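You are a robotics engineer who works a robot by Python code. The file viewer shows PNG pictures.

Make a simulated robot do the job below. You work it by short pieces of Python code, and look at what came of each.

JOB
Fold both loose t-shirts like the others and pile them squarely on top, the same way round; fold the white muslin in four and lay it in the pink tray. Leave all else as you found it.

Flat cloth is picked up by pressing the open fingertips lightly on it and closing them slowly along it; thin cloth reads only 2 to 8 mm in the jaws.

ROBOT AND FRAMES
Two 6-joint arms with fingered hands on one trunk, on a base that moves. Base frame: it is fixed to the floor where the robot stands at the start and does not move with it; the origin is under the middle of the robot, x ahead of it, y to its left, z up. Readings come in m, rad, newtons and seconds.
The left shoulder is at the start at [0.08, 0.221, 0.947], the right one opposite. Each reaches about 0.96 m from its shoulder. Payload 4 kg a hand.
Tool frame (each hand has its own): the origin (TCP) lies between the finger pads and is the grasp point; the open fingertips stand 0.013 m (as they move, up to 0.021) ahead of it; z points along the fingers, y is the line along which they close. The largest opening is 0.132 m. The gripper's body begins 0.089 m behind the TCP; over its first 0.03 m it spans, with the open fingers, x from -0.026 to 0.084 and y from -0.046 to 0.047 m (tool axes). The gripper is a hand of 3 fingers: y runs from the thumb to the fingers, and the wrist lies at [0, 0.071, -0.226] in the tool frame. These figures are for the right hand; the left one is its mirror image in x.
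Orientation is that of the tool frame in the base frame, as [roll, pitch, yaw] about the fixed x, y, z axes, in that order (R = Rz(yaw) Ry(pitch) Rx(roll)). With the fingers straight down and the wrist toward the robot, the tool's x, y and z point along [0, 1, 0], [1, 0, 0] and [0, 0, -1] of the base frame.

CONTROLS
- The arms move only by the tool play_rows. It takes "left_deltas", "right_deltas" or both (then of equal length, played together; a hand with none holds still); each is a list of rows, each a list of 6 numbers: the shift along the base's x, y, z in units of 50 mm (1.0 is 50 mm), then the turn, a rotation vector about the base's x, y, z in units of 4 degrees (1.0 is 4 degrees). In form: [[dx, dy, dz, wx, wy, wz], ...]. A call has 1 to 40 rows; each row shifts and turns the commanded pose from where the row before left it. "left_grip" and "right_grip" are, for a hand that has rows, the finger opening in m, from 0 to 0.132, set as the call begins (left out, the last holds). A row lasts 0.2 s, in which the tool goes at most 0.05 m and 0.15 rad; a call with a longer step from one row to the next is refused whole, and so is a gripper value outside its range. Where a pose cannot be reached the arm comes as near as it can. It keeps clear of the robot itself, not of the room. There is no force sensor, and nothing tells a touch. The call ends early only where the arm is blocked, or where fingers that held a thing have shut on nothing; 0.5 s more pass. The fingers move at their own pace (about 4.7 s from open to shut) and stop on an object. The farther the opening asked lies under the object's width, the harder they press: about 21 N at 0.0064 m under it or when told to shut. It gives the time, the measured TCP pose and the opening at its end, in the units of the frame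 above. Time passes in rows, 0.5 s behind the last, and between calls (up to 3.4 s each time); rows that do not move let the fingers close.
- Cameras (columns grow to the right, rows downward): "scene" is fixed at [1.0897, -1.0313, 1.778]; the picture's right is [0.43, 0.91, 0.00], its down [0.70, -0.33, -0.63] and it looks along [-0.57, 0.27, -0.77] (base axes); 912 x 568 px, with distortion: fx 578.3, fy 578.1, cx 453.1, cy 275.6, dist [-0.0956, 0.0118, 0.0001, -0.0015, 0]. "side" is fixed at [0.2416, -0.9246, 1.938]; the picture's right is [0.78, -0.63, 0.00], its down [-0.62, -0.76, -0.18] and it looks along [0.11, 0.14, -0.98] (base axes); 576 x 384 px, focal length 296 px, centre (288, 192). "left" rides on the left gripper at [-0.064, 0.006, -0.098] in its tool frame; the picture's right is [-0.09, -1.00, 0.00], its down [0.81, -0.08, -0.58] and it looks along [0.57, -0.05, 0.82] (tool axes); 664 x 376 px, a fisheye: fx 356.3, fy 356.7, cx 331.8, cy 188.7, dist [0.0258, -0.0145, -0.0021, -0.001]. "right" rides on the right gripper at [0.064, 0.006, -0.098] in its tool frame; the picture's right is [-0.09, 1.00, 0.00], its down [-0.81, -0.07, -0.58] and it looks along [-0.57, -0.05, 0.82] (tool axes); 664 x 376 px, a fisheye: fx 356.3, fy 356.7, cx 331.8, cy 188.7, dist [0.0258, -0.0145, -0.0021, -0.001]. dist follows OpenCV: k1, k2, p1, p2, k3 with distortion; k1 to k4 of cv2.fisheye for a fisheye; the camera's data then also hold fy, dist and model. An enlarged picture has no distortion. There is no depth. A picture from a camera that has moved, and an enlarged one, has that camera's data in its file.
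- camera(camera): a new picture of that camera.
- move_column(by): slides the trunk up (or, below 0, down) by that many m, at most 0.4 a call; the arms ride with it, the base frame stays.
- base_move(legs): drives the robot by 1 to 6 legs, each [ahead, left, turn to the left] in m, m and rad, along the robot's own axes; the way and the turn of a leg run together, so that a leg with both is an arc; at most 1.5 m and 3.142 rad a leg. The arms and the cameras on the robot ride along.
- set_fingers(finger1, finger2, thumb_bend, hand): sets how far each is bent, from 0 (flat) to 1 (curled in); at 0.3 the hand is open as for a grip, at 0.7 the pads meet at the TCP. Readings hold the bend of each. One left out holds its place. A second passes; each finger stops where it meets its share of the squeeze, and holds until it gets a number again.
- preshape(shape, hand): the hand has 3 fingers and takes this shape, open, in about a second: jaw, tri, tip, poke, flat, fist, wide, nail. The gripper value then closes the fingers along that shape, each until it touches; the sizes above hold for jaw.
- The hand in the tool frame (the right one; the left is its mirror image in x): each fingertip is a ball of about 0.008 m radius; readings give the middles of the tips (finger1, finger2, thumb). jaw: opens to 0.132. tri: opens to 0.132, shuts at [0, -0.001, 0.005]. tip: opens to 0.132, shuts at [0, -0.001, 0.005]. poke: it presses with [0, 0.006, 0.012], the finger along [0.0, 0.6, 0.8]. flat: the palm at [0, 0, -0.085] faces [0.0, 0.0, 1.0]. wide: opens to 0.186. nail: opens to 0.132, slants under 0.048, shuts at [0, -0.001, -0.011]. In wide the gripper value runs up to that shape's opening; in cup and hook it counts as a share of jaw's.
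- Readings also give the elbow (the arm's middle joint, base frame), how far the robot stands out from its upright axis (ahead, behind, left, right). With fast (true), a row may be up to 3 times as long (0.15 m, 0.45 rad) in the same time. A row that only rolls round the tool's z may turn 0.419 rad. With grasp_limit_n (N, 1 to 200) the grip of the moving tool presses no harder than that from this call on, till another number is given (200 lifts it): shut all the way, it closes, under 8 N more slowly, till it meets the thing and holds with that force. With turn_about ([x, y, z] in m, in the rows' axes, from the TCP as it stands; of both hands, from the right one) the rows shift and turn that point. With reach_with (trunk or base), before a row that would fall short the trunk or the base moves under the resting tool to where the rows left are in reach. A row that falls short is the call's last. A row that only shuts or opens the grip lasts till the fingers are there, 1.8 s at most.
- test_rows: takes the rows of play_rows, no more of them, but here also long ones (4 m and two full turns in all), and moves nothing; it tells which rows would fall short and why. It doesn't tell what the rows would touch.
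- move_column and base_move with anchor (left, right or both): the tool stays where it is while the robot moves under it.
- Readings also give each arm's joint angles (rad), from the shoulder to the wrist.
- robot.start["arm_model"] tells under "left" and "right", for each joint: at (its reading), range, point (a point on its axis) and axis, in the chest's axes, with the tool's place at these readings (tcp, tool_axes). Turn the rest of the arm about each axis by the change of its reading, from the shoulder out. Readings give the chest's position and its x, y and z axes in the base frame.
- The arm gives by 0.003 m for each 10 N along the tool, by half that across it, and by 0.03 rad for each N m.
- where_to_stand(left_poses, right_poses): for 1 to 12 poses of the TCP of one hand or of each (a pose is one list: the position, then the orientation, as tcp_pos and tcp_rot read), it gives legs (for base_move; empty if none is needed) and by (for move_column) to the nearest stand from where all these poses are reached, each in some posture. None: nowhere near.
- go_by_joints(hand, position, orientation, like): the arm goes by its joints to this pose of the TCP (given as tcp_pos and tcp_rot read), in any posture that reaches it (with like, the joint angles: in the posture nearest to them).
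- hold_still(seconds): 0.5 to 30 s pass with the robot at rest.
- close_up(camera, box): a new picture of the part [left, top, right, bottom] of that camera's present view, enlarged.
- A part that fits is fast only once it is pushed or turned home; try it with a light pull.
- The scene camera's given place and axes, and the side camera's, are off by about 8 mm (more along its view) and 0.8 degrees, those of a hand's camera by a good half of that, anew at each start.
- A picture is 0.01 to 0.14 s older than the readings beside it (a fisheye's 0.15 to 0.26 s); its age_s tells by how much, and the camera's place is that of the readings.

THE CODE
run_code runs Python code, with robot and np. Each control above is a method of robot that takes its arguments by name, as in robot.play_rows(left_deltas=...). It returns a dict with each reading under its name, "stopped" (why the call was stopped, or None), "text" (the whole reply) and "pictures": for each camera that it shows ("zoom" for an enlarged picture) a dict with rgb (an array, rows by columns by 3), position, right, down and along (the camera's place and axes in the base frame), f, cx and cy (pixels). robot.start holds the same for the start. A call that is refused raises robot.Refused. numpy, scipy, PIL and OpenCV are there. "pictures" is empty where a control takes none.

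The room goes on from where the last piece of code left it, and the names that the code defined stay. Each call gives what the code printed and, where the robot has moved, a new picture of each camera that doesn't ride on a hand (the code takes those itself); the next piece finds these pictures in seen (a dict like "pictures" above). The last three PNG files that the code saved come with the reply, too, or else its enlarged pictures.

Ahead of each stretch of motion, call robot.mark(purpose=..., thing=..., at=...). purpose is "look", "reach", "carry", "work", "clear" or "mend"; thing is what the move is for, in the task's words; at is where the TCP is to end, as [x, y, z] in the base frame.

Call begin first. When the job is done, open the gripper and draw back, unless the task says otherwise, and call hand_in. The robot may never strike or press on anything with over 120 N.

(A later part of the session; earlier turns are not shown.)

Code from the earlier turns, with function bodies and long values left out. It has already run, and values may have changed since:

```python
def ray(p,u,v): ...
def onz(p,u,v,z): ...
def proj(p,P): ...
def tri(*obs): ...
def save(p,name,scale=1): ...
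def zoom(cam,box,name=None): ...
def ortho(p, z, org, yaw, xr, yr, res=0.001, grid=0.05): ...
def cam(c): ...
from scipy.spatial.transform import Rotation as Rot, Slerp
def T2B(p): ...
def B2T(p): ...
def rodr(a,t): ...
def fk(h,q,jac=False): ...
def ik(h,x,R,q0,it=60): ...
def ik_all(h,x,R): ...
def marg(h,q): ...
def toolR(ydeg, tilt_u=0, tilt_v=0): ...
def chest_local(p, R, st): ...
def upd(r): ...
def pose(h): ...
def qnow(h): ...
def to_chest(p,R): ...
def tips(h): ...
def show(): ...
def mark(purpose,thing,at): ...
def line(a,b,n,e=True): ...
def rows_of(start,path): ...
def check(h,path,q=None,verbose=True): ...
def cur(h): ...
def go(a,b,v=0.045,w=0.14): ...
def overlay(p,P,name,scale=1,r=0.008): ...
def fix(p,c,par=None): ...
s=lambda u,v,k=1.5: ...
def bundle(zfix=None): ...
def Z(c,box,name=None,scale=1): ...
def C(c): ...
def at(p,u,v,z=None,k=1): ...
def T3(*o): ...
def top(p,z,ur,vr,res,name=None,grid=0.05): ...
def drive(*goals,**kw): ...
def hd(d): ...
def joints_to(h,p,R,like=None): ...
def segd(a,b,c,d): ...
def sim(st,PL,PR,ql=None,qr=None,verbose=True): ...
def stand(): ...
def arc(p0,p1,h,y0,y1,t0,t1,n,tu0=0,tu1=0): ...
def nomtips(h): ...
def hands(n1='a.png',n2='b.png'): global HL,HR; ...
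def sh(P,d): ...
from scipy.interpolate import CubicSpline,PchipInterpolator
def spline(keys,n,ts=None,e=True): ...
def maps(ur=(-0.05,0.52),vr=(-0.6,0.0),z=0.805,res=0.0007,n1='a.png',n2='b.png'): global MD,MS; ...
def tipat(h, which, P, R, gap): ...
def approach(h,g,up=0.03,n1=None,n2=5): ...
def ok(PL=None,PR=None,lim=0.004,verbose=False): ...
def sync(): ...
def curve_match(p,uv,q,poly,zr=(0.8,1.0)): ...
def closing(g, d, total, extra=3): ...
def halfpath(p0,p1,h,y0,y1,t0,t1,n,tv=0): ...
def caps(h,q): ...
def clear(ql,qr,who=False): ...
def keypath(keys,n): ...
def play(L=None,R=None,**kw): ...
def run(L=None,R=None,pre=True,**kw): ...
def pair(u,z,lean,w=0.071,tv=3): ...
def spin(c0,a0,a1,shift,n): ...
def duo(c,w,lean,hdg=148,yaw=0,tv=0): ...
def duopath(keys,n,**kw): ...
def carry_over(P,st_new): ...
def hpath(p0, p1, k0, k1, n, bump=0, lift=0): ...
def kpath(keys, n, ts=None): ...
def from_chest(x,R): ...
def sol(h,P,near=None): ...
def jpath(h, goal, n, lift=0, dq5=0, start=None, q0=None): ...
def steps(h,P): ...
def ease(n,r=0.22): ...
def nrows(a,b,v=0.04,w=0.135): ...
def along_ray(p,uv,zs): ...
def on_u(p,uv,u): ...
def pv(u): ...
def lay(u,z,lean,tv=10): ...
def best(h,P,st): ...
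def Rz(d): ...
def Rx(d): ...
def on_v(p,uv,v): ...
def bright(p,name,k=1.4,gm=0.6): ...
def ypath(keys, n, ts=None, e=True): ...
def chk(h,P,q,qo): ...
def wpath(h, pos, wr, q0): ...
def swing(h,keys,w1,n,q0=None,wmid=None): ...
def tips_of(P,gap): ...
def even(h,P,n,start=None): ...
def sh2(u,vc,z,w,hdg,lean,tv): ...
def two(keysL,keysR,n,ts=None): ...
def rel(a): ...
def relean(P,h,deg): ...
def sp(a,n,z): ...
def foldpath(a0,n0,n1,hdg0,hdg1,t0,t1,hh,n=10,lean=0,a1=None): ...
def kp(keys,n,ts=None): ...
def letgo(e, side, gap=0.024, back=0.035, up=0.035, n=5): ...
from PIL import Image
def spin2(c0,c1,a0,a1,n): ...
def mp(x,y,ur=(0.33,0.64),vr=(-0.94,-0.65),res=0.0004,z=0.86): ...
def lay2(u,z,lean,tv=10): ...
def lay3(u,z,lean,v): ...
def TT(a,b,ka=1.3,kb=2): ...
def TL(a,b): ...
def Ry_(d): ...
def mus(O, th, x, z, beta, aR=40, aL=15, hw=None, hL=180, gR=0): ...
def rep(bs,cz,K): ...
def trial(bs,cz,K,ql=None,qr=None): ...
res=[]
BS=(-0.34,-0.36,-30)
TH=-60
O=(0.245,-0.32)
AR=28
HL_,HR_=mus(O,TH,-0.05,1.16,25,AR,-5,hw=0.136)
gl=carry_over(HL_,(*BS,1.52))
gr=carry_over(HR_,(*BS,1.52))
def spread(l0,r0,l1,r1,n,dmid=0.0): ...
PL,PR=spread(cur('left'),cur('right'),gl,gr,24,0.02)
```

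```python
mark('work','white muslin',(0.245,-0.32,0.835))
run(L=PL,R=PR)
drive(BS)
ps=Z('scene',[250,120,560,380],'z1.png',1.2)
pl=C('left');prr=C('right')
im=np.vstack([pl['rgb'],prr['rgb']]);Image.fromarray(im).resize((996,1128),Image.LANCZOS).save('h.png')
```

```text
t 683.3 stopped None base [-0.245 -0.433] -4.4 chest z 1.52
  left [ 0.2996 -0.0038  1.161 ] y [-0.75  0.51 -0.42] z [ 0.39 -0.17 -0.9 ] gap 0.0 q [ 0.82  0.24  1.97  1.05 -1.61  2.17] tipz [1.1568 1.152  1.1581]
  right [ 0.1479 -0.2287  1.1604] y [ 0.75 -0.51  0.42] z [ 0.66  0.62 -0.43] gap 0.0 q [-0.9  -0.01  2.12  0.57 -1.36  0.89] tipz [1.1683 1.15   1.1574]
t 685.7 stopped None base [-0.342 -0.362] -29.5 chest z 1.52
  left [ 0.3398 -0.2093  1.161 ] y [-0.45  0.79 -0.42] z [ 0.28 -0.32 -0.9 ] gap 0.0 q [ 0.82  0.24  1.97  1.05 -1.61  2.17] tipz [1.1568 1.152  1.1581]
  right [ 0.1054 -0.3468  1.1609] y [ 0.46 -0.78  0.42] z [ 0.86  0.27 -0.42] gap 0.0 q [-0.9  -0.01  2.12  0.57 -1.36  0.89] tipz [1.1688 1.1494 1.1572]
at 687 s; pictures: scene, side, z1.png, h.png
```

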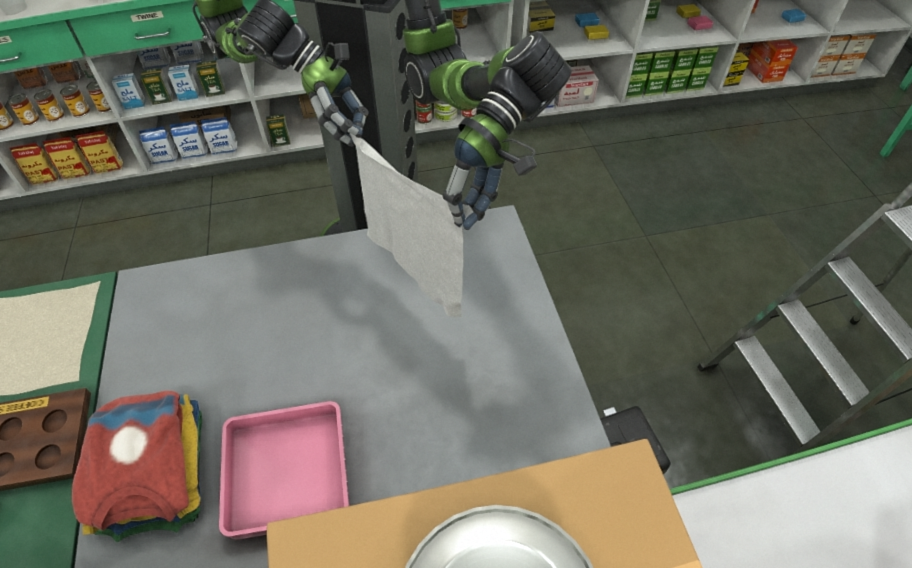

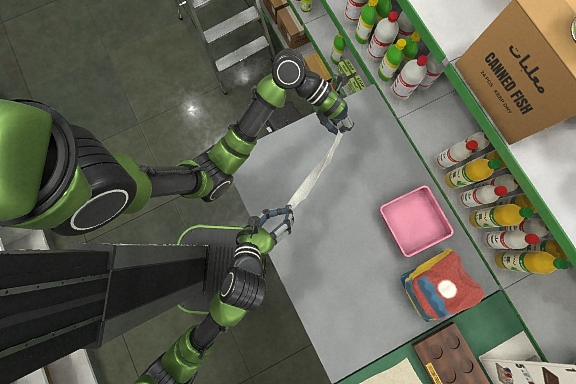

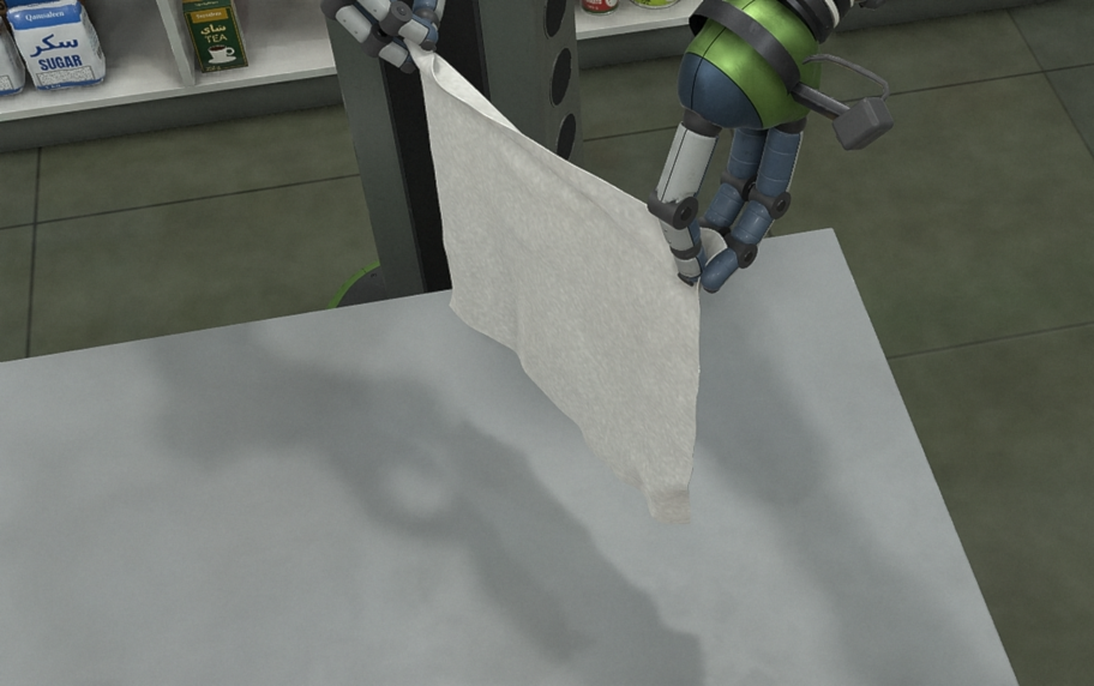

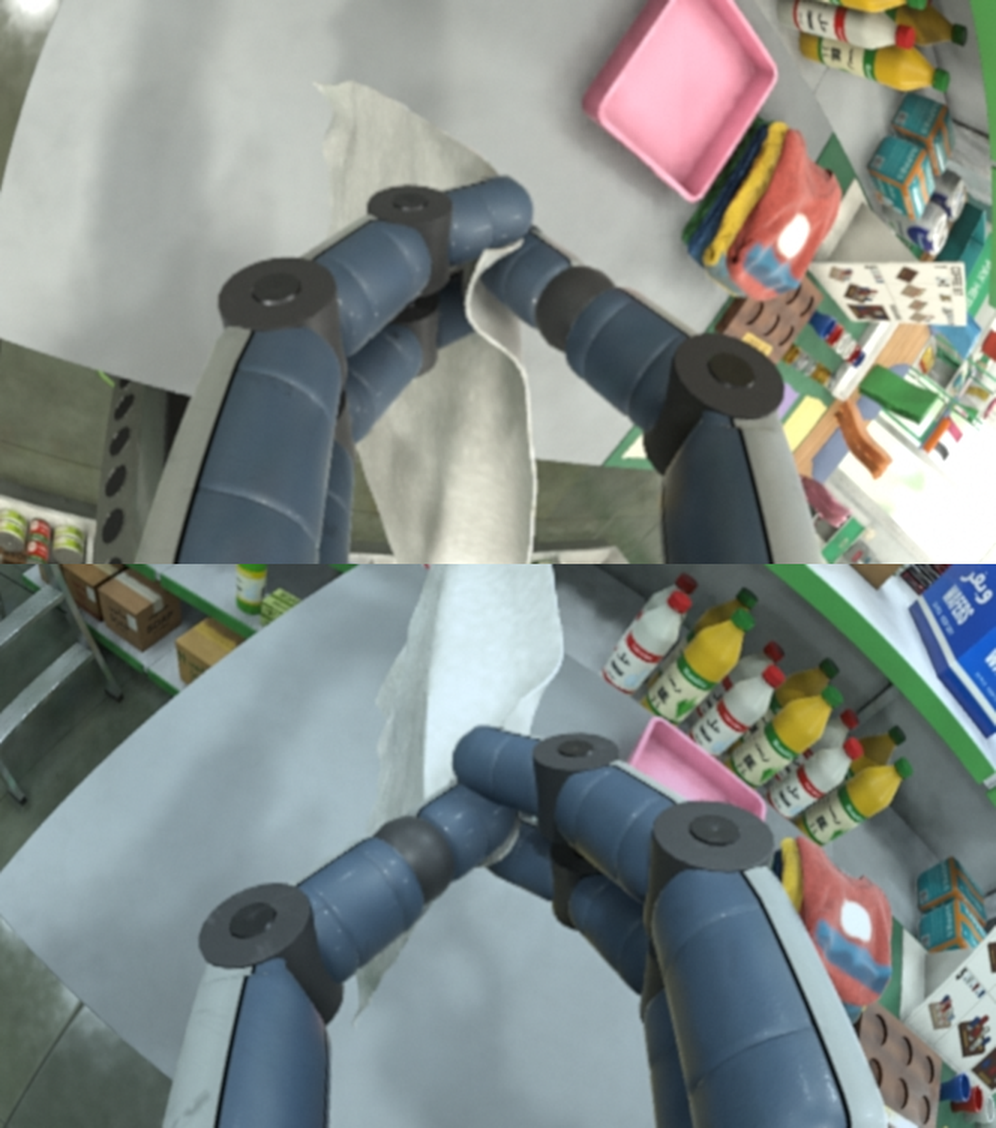

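```python
ps=Z('scene',[340,120,500,330],'z1.png',1.3)
pl=Z('left',[170,20,350,160],'h.png',1.0);prr=Z('right',[190,160,370,330],'h2.png',1.0)
```

```text
at 687 s; pictures: z1.png, h.png, h2.png
```

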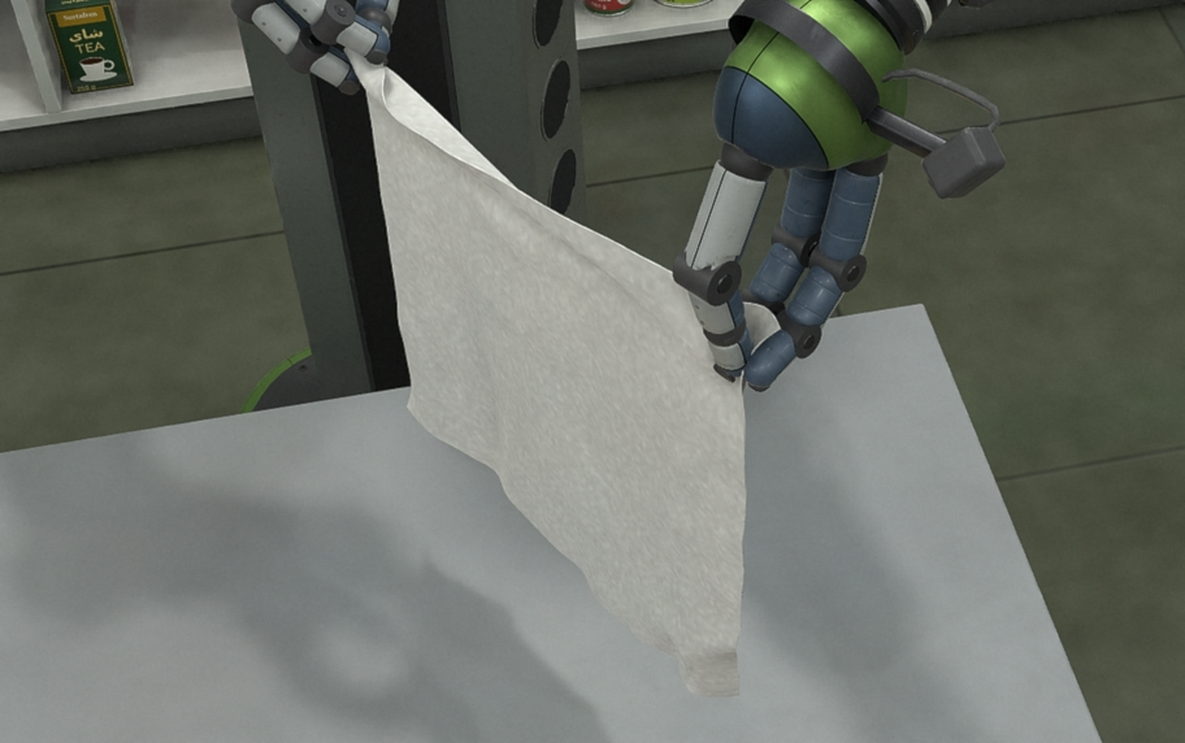

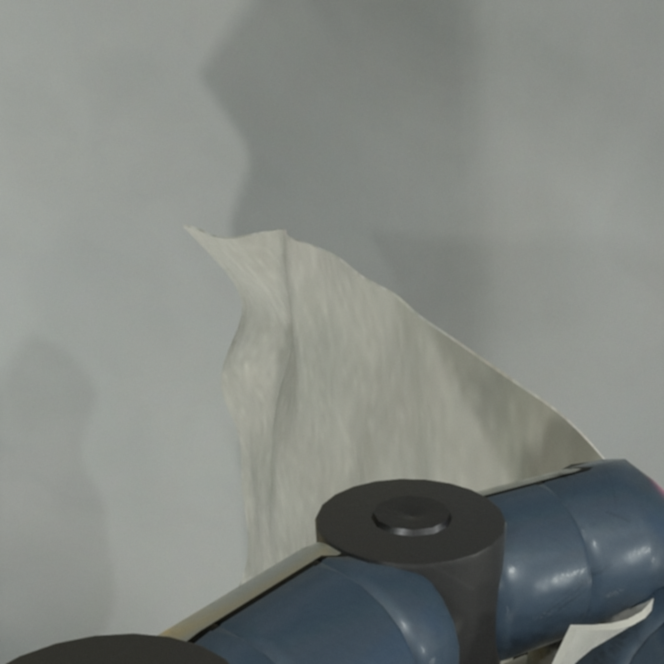

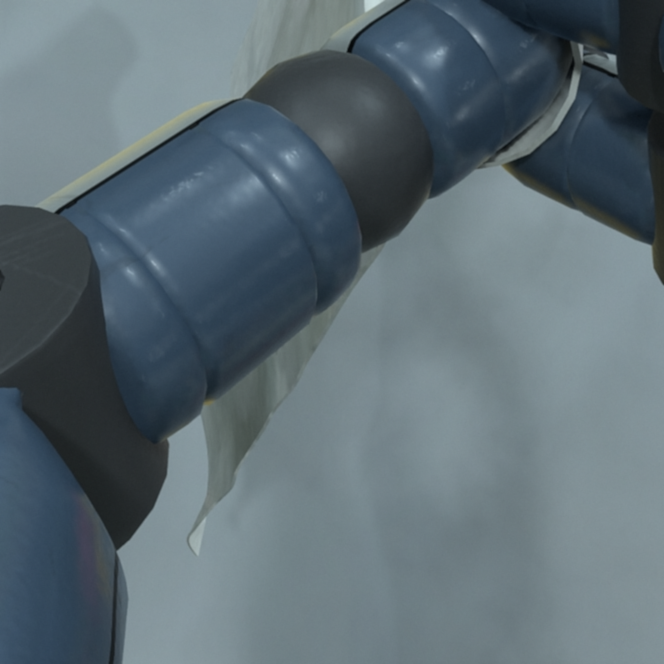

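```python
def LO(p): return np.round(Rz(-TH)@(np.array(p)-[O[0],O[1],0]),4)
a,e=T3((ps,*s(740,694,1.3)),(pl,186,227));print(a,e,LO(a))
b_,e=T3((ps,*s(407,406,1.3)),(prr,198,556));print(b_,e,LO(b_),np.linalg.norm(a-b_))
print(LO(pose('left')[0]),LO(pose('right')[0]))
```

```text
[ 0.3341 -0.2076  0.8901] 0.001 [-0.0528  0.1334  0.8901]
[ 0.0954 -0.3547  0.8987] 0.0007 [-0.0447 -0.1469  0.8987] 0.2805174860859836
[-0.0484  0.1375  1.161 ] [-0.0466 -0.1343  1.1609]
at 687 s; pictures: none, as the robot has not moved
```

```python
def mpath(keys,n,ts=None):
    K=np.array(keys,float);d=np.r_[0,np.cumsum(np.linalg.norm(np.diff(K[:,:2],axis=0),axis=1)+1e-4)]
    f=PchipInterpolator(d/d[-1],K);P=[mus(O,TH,f(t)[0],f(t)[1],f(t)[2],AR,-5,hw=f(t)[3]) for t in ease(n)]
    return [p[0] for p in P],[p[1] for p in P]
PL,PR=mpath([(-0.048,1.16,25,0.136),(-0.047,1.10,24,0.136),(-0.015,1.055,22,0.136),(0.05,1.018,18,0.136),(0.11,0.983,15,0.136),(0.15,0.955,15,0.136)],24)
print(steps('left',PL),steps('right',PR))
run(L=PL,R=PR)
maps((0.02,0.50),(-0.62,-0.14),0.803,0.0006)
```

```text
(np.float64(0.017), np.float64(0.016)) (np.float64(0.017), np.float64(0.016))
t 692.3 stopped None base [-0.342 -0.362] -29.5 chest z 1.52
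  left [ 0.4378 -0.3826  0.9547] y [-0.48  0.84 -0.26] z [ 0.2  -0.18 -0.96] gap 0.0 q [ 0.38  0.4   1.19  0.81 -0.99  1.96] tipz [0.9508 0.9462 0.9511]
  right [ 0.2023 -0.5187  0.9549] y [ 0.49 -0.83  0.26] z [ 0.83  0.34 -0.45] gap 0.0 q [-0.38  0.17  1.28  1.04 -1.3   0.12] tipz [0.9634 0.9423 0.9524]
at 692 s; pictures: scene, side, a.png, b.png
```

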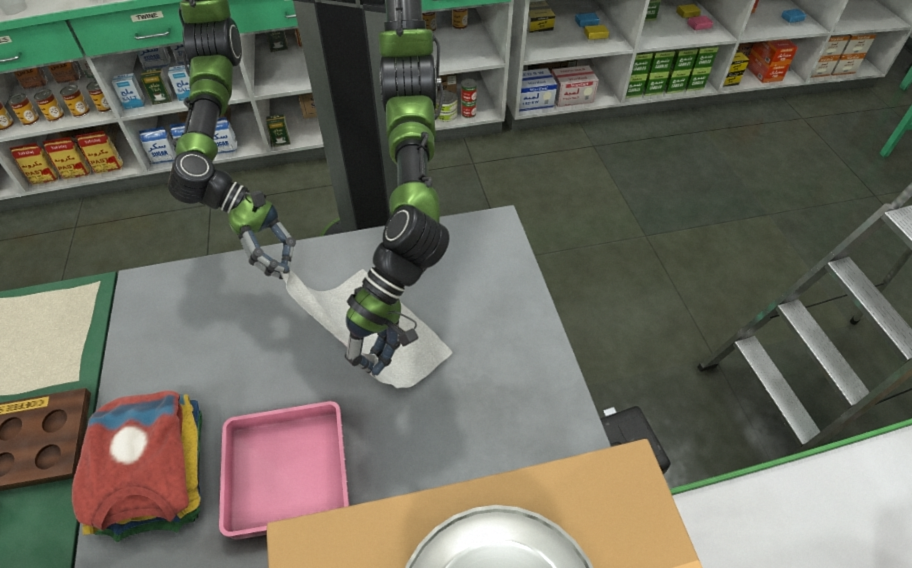

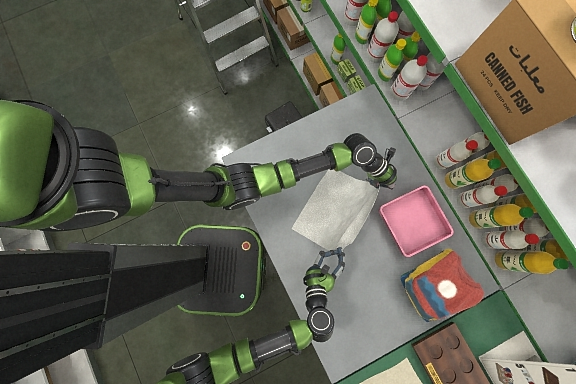

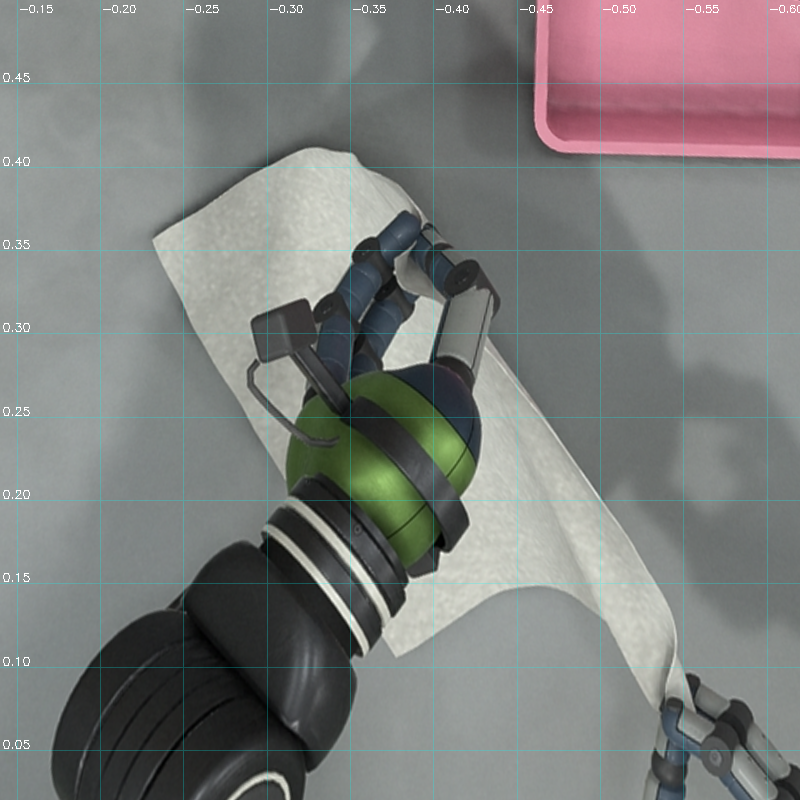

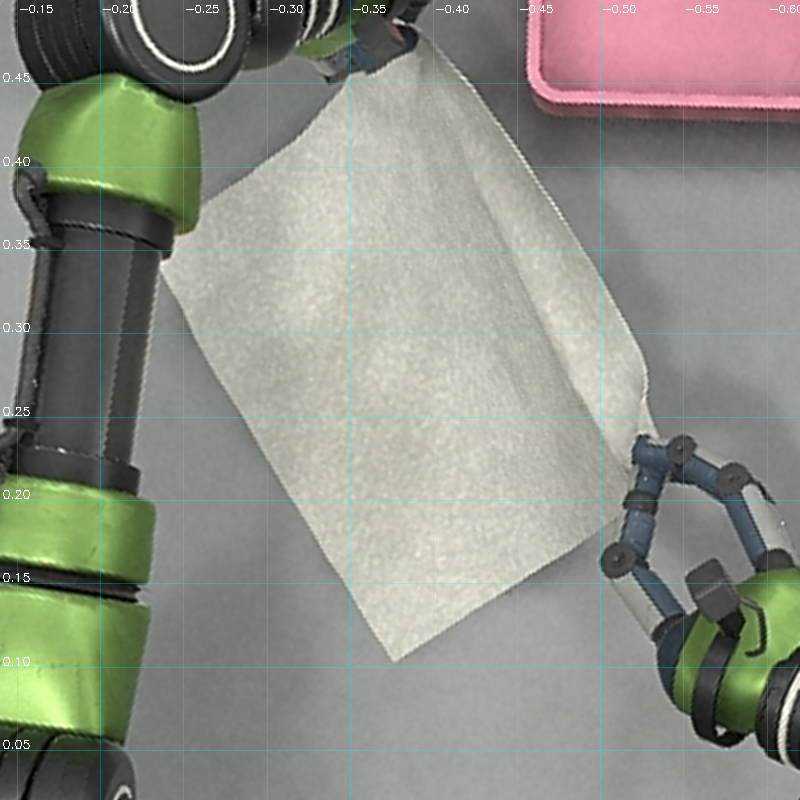

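```python
O=tuple(np.array(O)+(Rz(TH)@[0,-0.005,0])[:2]);print(O)
PL,PR=mpath([(0.15,0.955,15,0.136),(0.135,0.936,18,0.136),(0.095,0.908,27,0.136),(0.05,0.875,37,0.136),(0.018,0.848,44,0.136)],16)
print(steps('left',PL),steps('right',PR))
run(L=PL,R=PR)
maps((0.02,0.50),(-0.58,-0.12),0.803,0.0006)
```

```text
(np.float64(0.2406698729810778), np.float64(-0.3225))
(np.float64(0.013), np.float64(0.045)) (np.float64(0.013), np.float64(0.045))
t 695.9 stopped None base [-0.342 -0.362] -29.5 chest z 1.52
  left [ 0.3671 -0.2716  0.8476] y [-0.36  0.63 -0.69] z [ 0.42 -0.55 -0.72] gap 0.0 q [ 0.78  0.31  0.71  1.66 -1.23  0.96] tipz [0.8431 0.8386 0.8461]
  right [ 0.1322 -0.4068  0.8483] y [ 0.36 -0.63  0.69] z [ 0.93  0.16 -0.34] gap 0.0 q [-0.83  0.02  1.13  0.73 -0.56  0.08] tipz [0.8544 0.8397 0.8445]
at 696 s; pictures: scene, side, a.png, b.png
```

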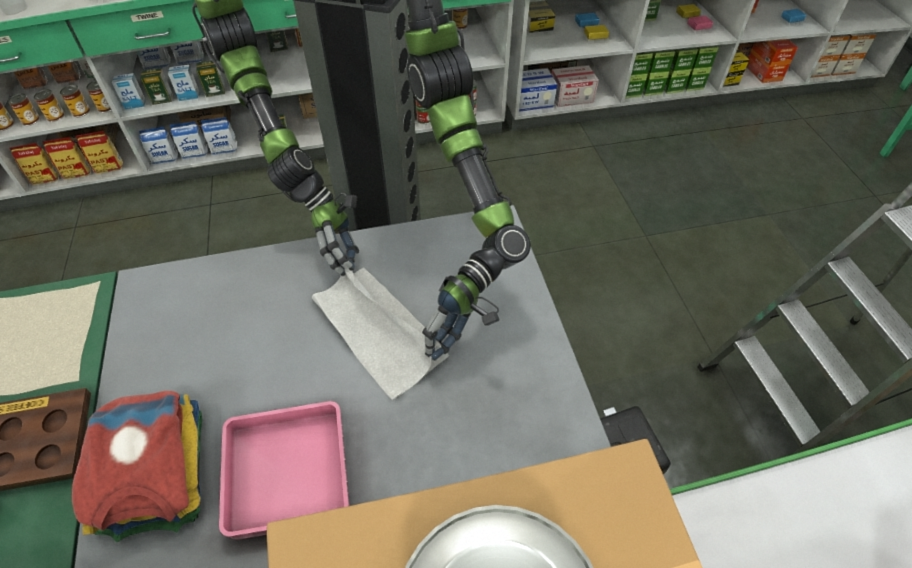

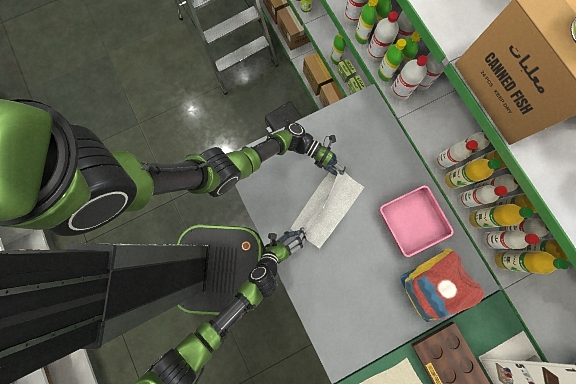

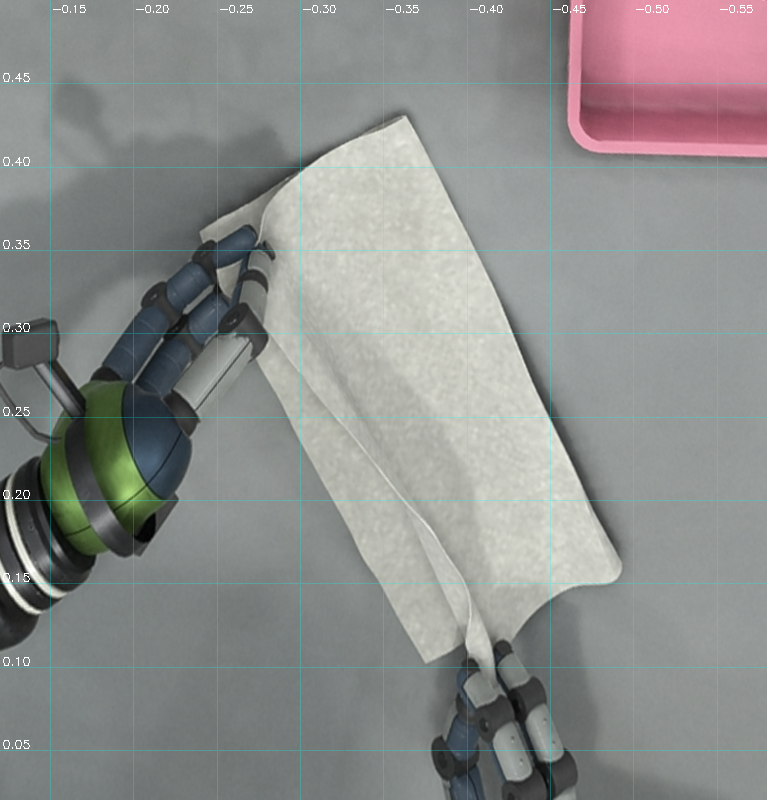

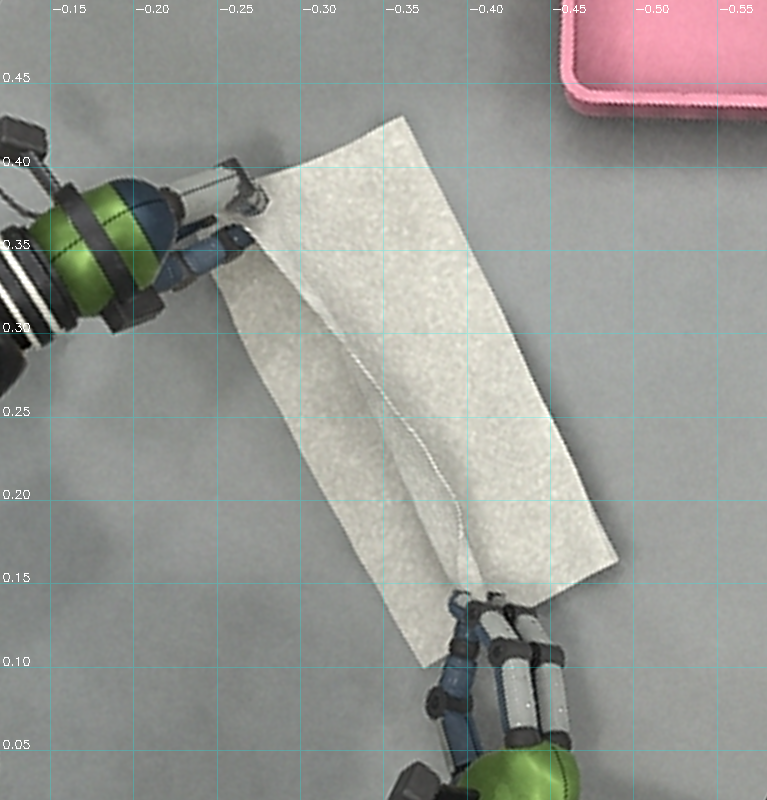

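```python
TH=-62.4;O=(0.2376,-0.3176)
print(LO(cur('left')[0]),LO(cur('right')[0]))
mark('mend','white muslin',(0.2376,-0.3176,0.835))
keys=[(0.045,0.882,38,0.137),(0.085,0.922,28,0.1375),(0.125,0.942,18,0.138),(0.146,0.938,15,0.138),(0.143,0.924,16,0.138)]
P=[mus(O,TH,k[0],k[1],k[2],AR,-5,hw=k[3]) for k in keys]
PL=spline([cur('left')]+[p[0] for p in P],40);PR=spline([cur('right')]+[p[1] for p in P],40)
PL=even('left',PL,16);PR=even('right',PR,16)
print(steps('left',PL),steps('right',PR),max(np.linalg.norm(a[0]-b[0]) for a,b in zip(PL,PR)))
run(L=PL,R=PR)
maps((0.02,0.50),(-0.58,-0.12),0.803,0.0006)
```

```text
[0.0181 0.1371 0.848 ] [ 0.0294 -0.1347  0.848 ]
(np.float64(0.014), np.float64(0.056)) (np.float64(0.014), np.float64(0.054)) 0.27606893150883344
t 699.4 stopped None base [-0.342 -0.362] -29.5 chest z 1.52
  left [ 0.4254 -0.382   0.9248] y [-0.45  0.85 -0.27] z [ 0.2  -0.2  -0.96] gap 0.0 q [ 0.39  0.38  1.12  0.89 -0.96  1.84] tipz [0.9209 0.9164 0.9227]
  right [ 0.1822 -0.5089  0.9243] y [ 0.45 -0.85  0.28] z [ 0.84  0.3  -0.45] gap 0.0 q [-0.41  0.11  1.26  1.06 -1.19  0.08] tipz [0.9328 0.9118 0.9217]
at 700 s; pictures: scene, side, a.png, b.png
```

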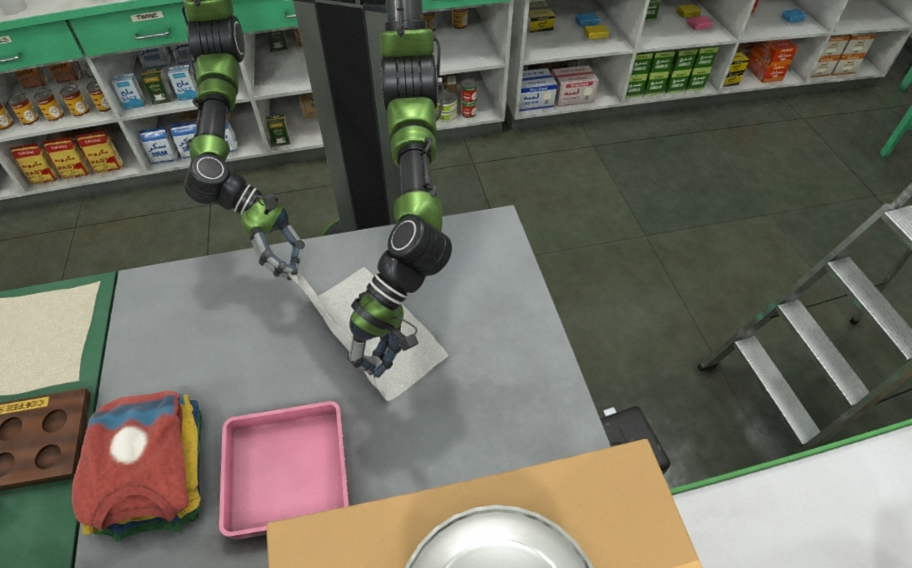

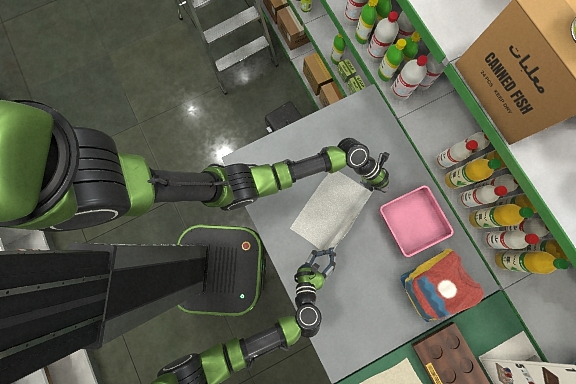

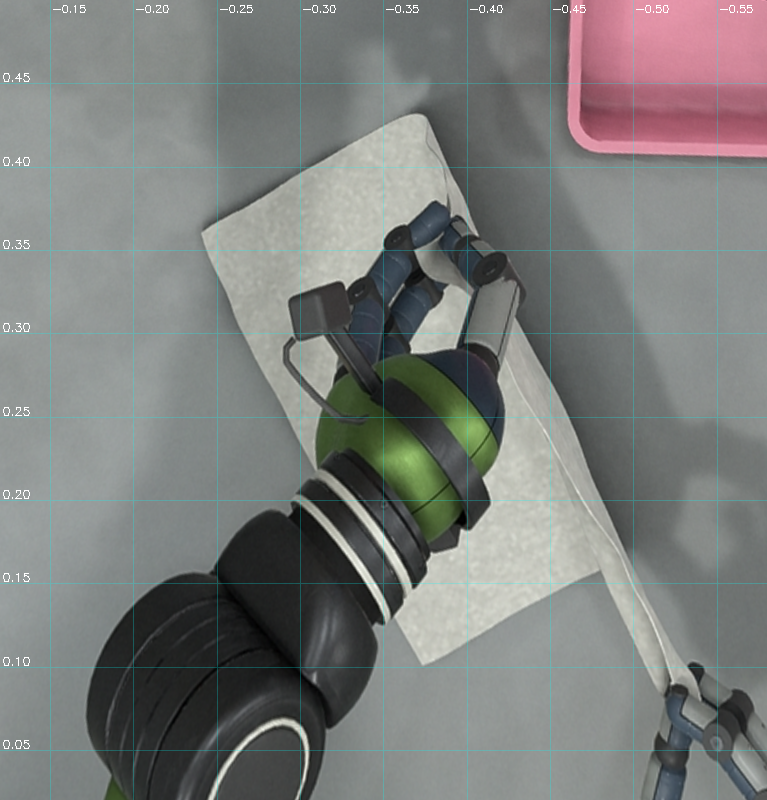

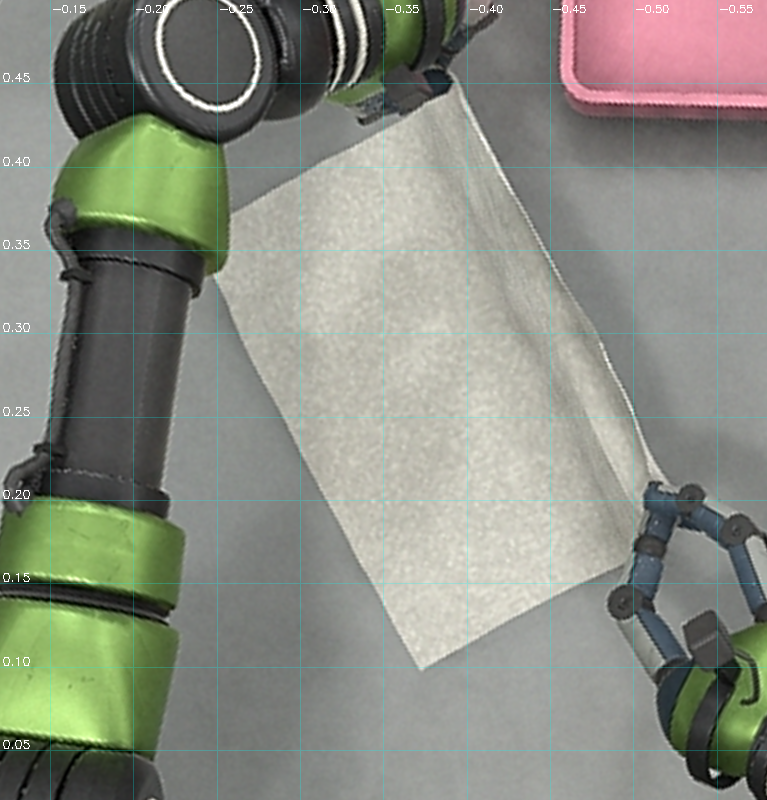

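```python
mark('work','white muslin',(0.2376,-0.3176,0.835))
keys=[(0.143,0.924,16,0.138)]+[(0.129-r*np.cos(np.radians(a)),0.803+r*np.sin(np.radians(a)),bt,0.138) for a,r,bt in((80,0.121,21),(62,0.122,28),(44,0.124,35),(28,0.127,41),(15,0.129,46))]
PL,PR=mpath(keys,18)
print(steps('left',PL),steps('right',PR),np.round(keys[-1],3))
run(L=PL,R=PR)
maps((0.02,0.50),(-0.58,-0.12),0.803,0.0006)
pl=C('left');prr=C('right')
im=np.vstack([pl['rgb'],prr['rgb']]);Image.fromarray(im).resize((996,1128),Image.LANCZOS).save('h.png')
```

```text
(np.float64(0.012), np.float64(0.04)) (np.float64(0.012), np.float64(0.04)) [ 0.004  0.836 46.     0.138]
t 704.2 stopped None base [-0.342 -0.362] -29.5 chest z 1.52
  left [ 0.3609 -0.2586  0.8361] y [-0.32  0.61 -0.72] z [ 0.41 -0.6  -0.69] gap 0.0 q [ 0.83  0.44  0.41  1.68 -1.34  0.79] tipz [0.8299 0.8271 0.8347]
  right [ 0.119  -0.3868  0.8365] y [ 0.32 -0.62  0.71] z [ 0.94  0.11 -0.33] gap 0.0 q [-0.94  0.03  1.09  0.6  -0.43  0.26] tipz [0.8424 0.8283 0.8326]
at 704 s; pictures: scene, side, a.png, b.png, h.png
```

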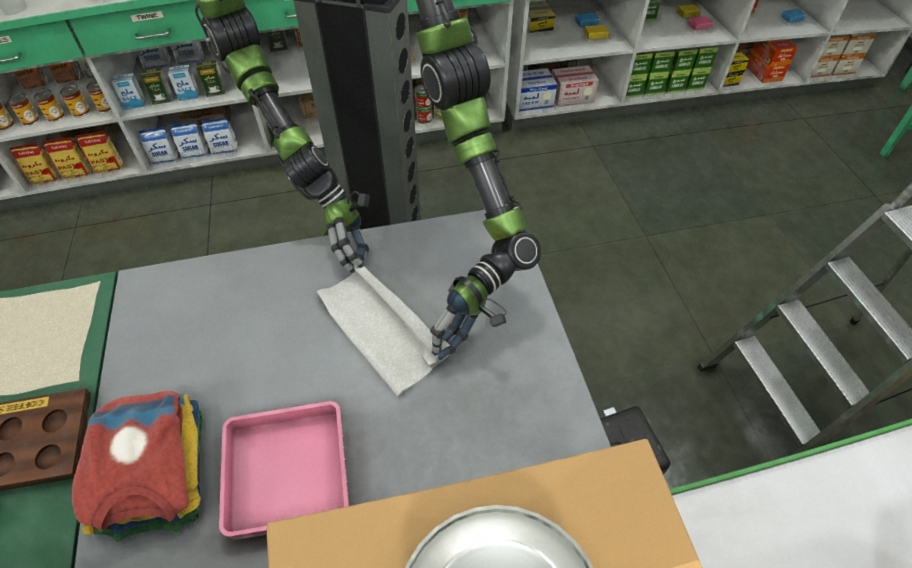

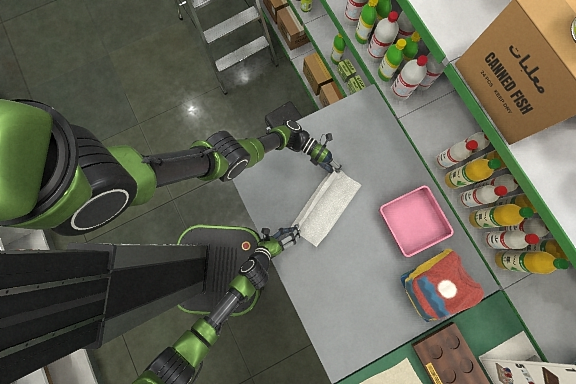

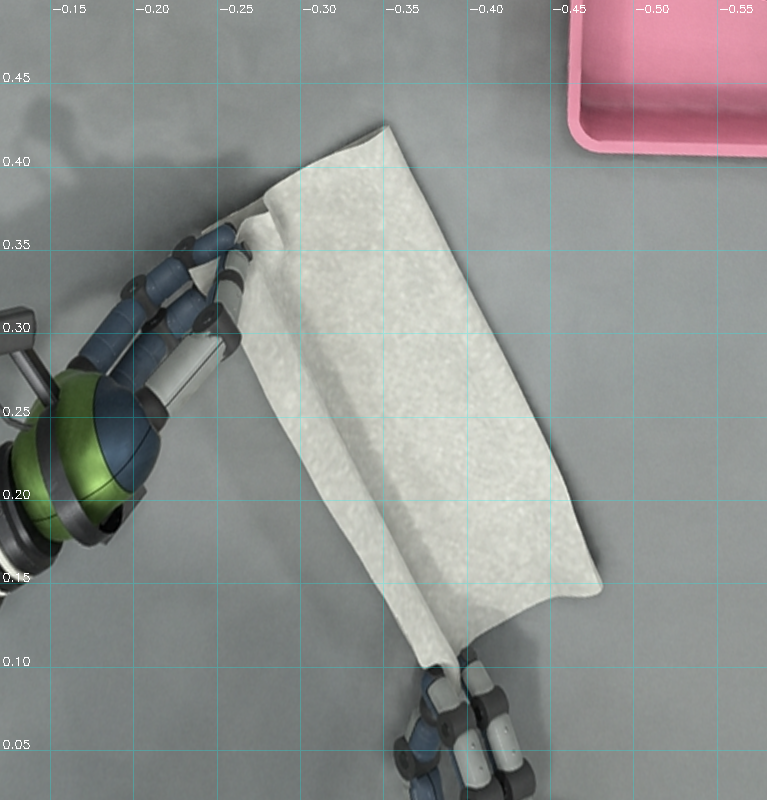

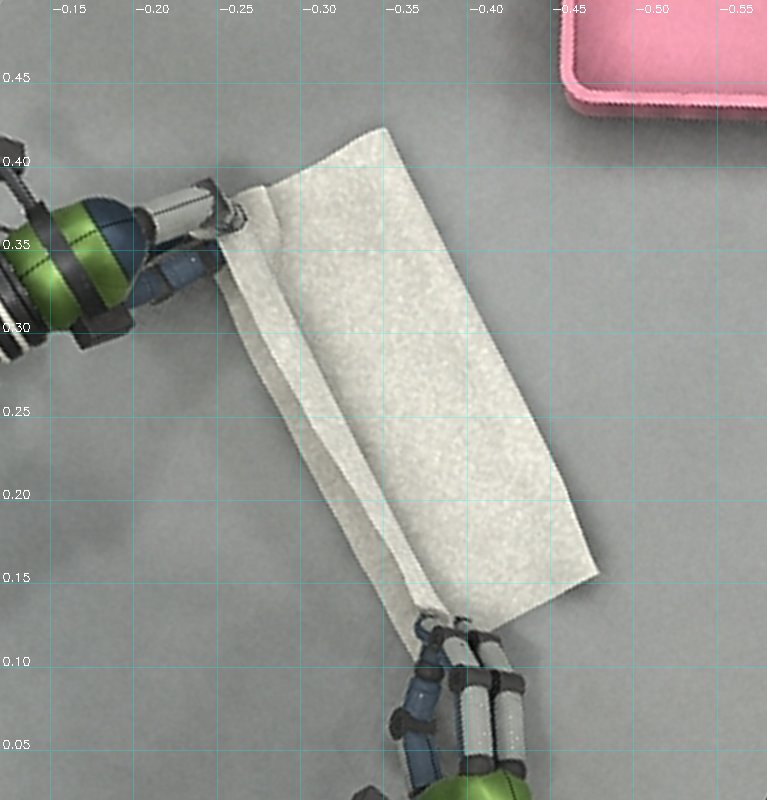

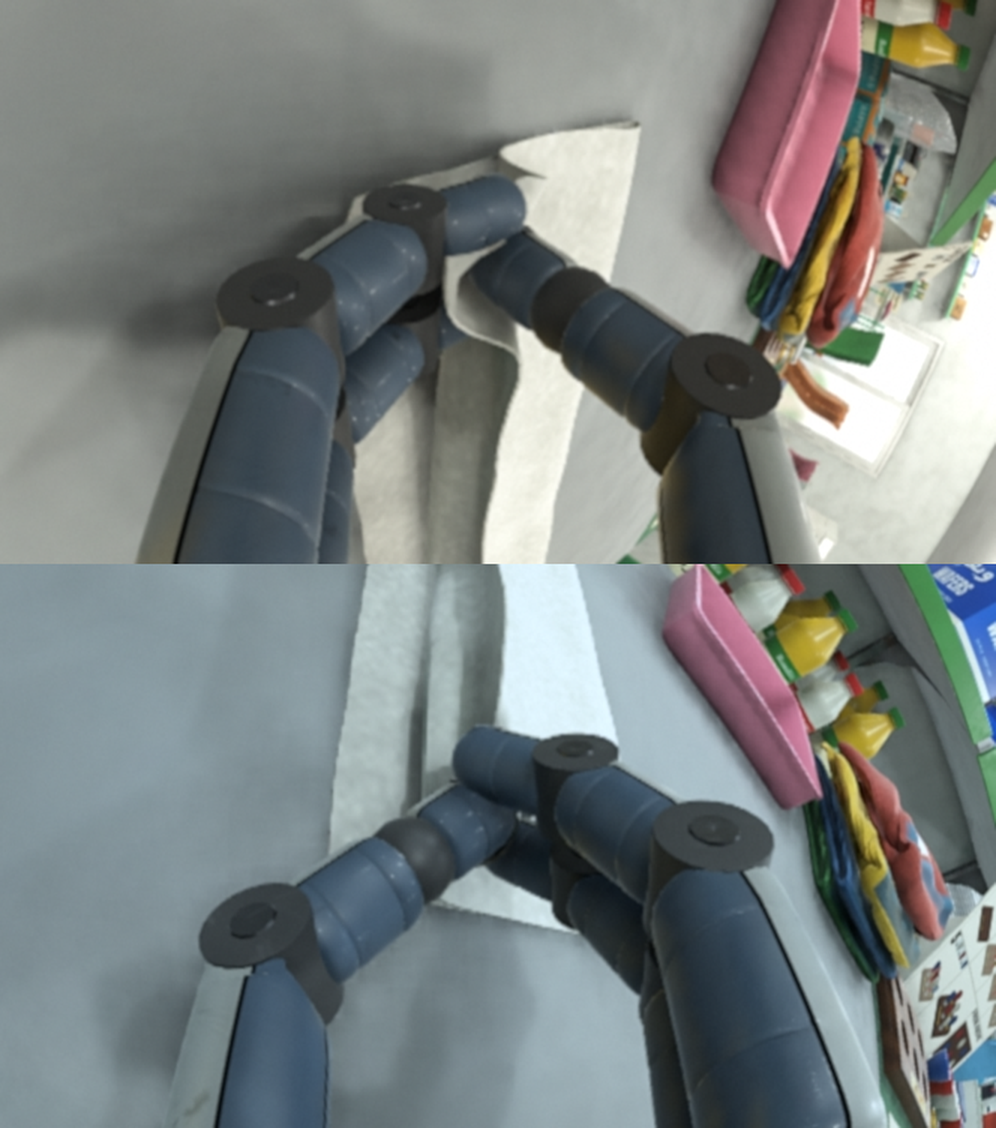

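```python
def mus2(x,z,bt,hw,dzr=0):
    L,R=mus(O,TH,x,z,bt,AR,-5,hw=hw);return L,sh(R,(0,0,dzr))
keys=[(0.04,0.895,38,0.138,-0.002),(0.085,0.938,28,0.138,-0.005),(0.122,0.954,19,0.138,-0.008),(0.15,0.943,15,0.138,-0.01),(0.148,0.920,17,0.138,-0.012),(0.125,0.906,22,0.138,-0.014),(0.085,0.884,30,0.138,-0.014)]
P=[mus2(*k) for k in keys]
PL=spline([cur('left')]+[p[0] for p in P],60);PR=spline([cur('right')]+[p[1] for p in P],60)
def even2(PL,PR,n):
    QL=[cur('left')]+list(PL);QR=[cur('right')]+list(PR)
    X=np.array([(a[0]+b[0])/2 for a,b in zip(QL,QR)]);d=np.linalg.norm(np.diff(X,axis=0),axis=1)+1e-6
    t=np.r_[0,np.cumsum(d)];t/=t[-1];out=[]
    for Q in (QL,QR):
        sl=Slerp(t,Rot.from_matrix([x[1] for x in Q]));Y=np.array([x[0] for x in Q])
        out.append([(np.array([np.interp(x,t,Y[:,k]) for k in range(3)]),sl(min(max(x,0),1)).as_matrix()) for x in ease(n)])
    return out
PL,PR=even2(PL,PR,24)
print(steps('left',PL),steps('right',PR),max(np.linalg.norm(a[0]-b[0]) for a,b in zip(PL,PR)))
mark('mend','white muslin',(0.2376,-0.3176,0.835))
run(L=PL,R=PR)
maps((0.02,0.50),(-0.58,-0.12),0.803,0.0006)
```

```text
(np.float64(0.016), np.float64(0.066)) (np.float64(0.016), np.float64(0.066)) 0.2763651343919217
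t 709.4 stopped None base [-0.342 -0.362] -29.5 chest z 1.52
  left [ 0.3985 -0.3303  0.8842] y [-0.4   0.77 -0.5 ] z [ 0.3  -0.4  -0.86] gap 0.0 q [ 0.57  0.28  1.03  1.32 -1.02  1.4 ] tipz [0.8779 0.8752 0.8824]
  right [ 0.1559 -0.458   0.8702] y [ 0.4  -0.77  0.5 ] z [ 0.89  0.2  -0.41] gap 0.0 q [-0.62  0.04  1.19  0.95 -0.84  0.  ] tipz [0.8777 0.8593 0.8669]
at 710 s; pictures: scene, side, a.png, b.png
```

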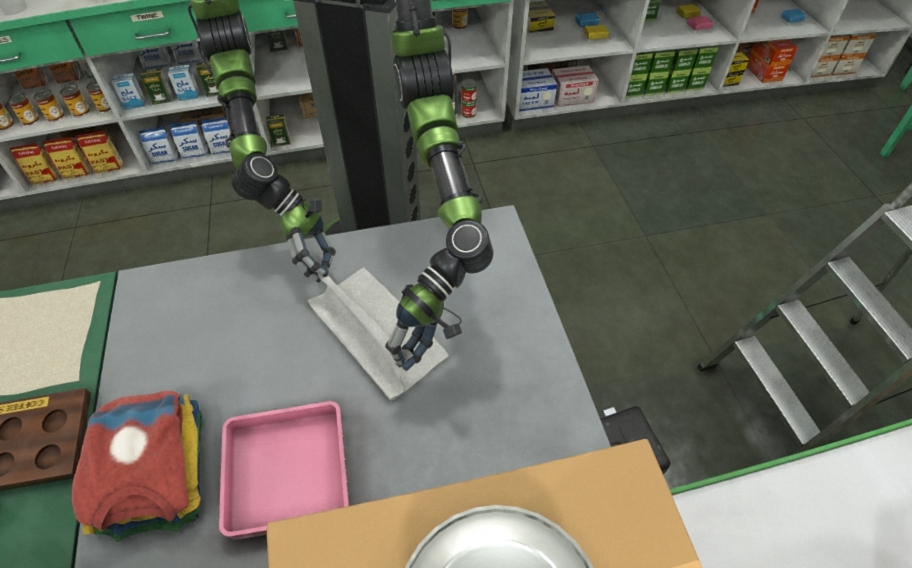

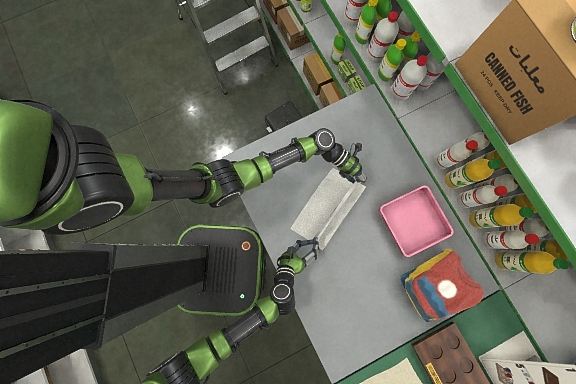

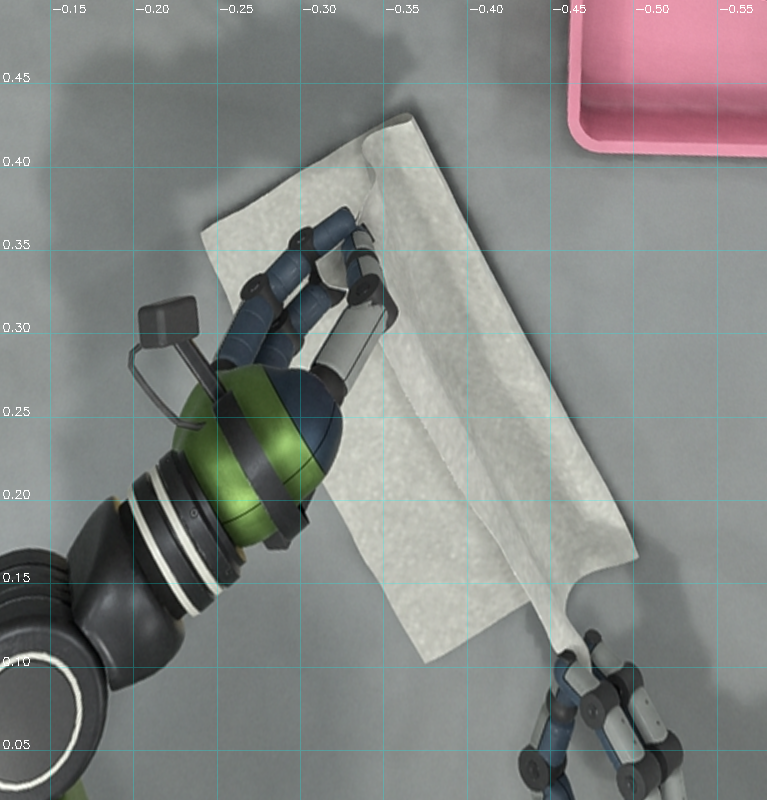

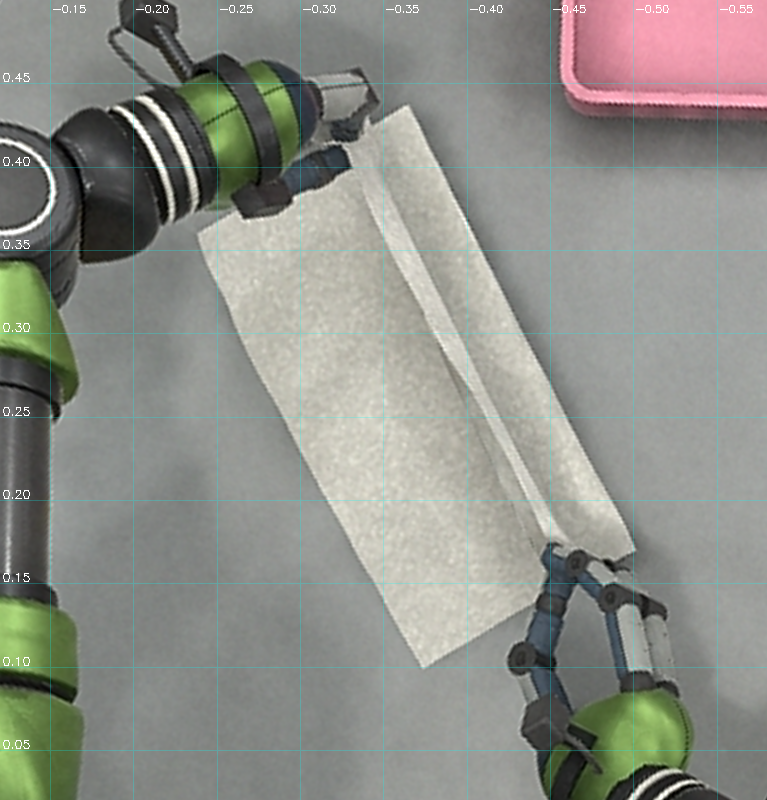

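```python
keys=[(0.06,0.862,37,0.138,-0.010),(0.035,0.843,44,0.138,-0.004),(0.015,0.833,48,0.138,0.001)]
P=[mus2(*k) for k in keys]
PL=spline([cur('left')]+[p[0] for p in P],40);PR=spline([cur('right')]+[p[1] for p in P],40)
PL,PR=even2(PL,PR,11)
mark('work','white muslin',(0.2376,-0.3176,0.835))
run(L=PL,R=PR)
maps((0.02,0.50),(-0.58,-0.12),0.803,0.0006)
pl=C('left');prr=C('right')
im=np.vstack([pl['rgb'],prr['rgb']]);Image.fromarray(im).resize((996,1128),Image.LANCZOS).save('h.png')
```

```text
BAD left 9 11 0.0057 [ 0.8   0.58  0.1   1.75 -1.36  0.61] [ 0.368 -0.269  0.834]
Traceback (most recent call last):
  File "code246", line 6, in <module>
    run(L=PL,R=PR)
    ~~~^^^^^^^^^^^
  File "code57", line 11, in run
    assert ok(L,R),'path not fit'
           ~~^^^^^
AssertionError: path not fit
at 710 s; pictures: none, as the robot has not moved
```

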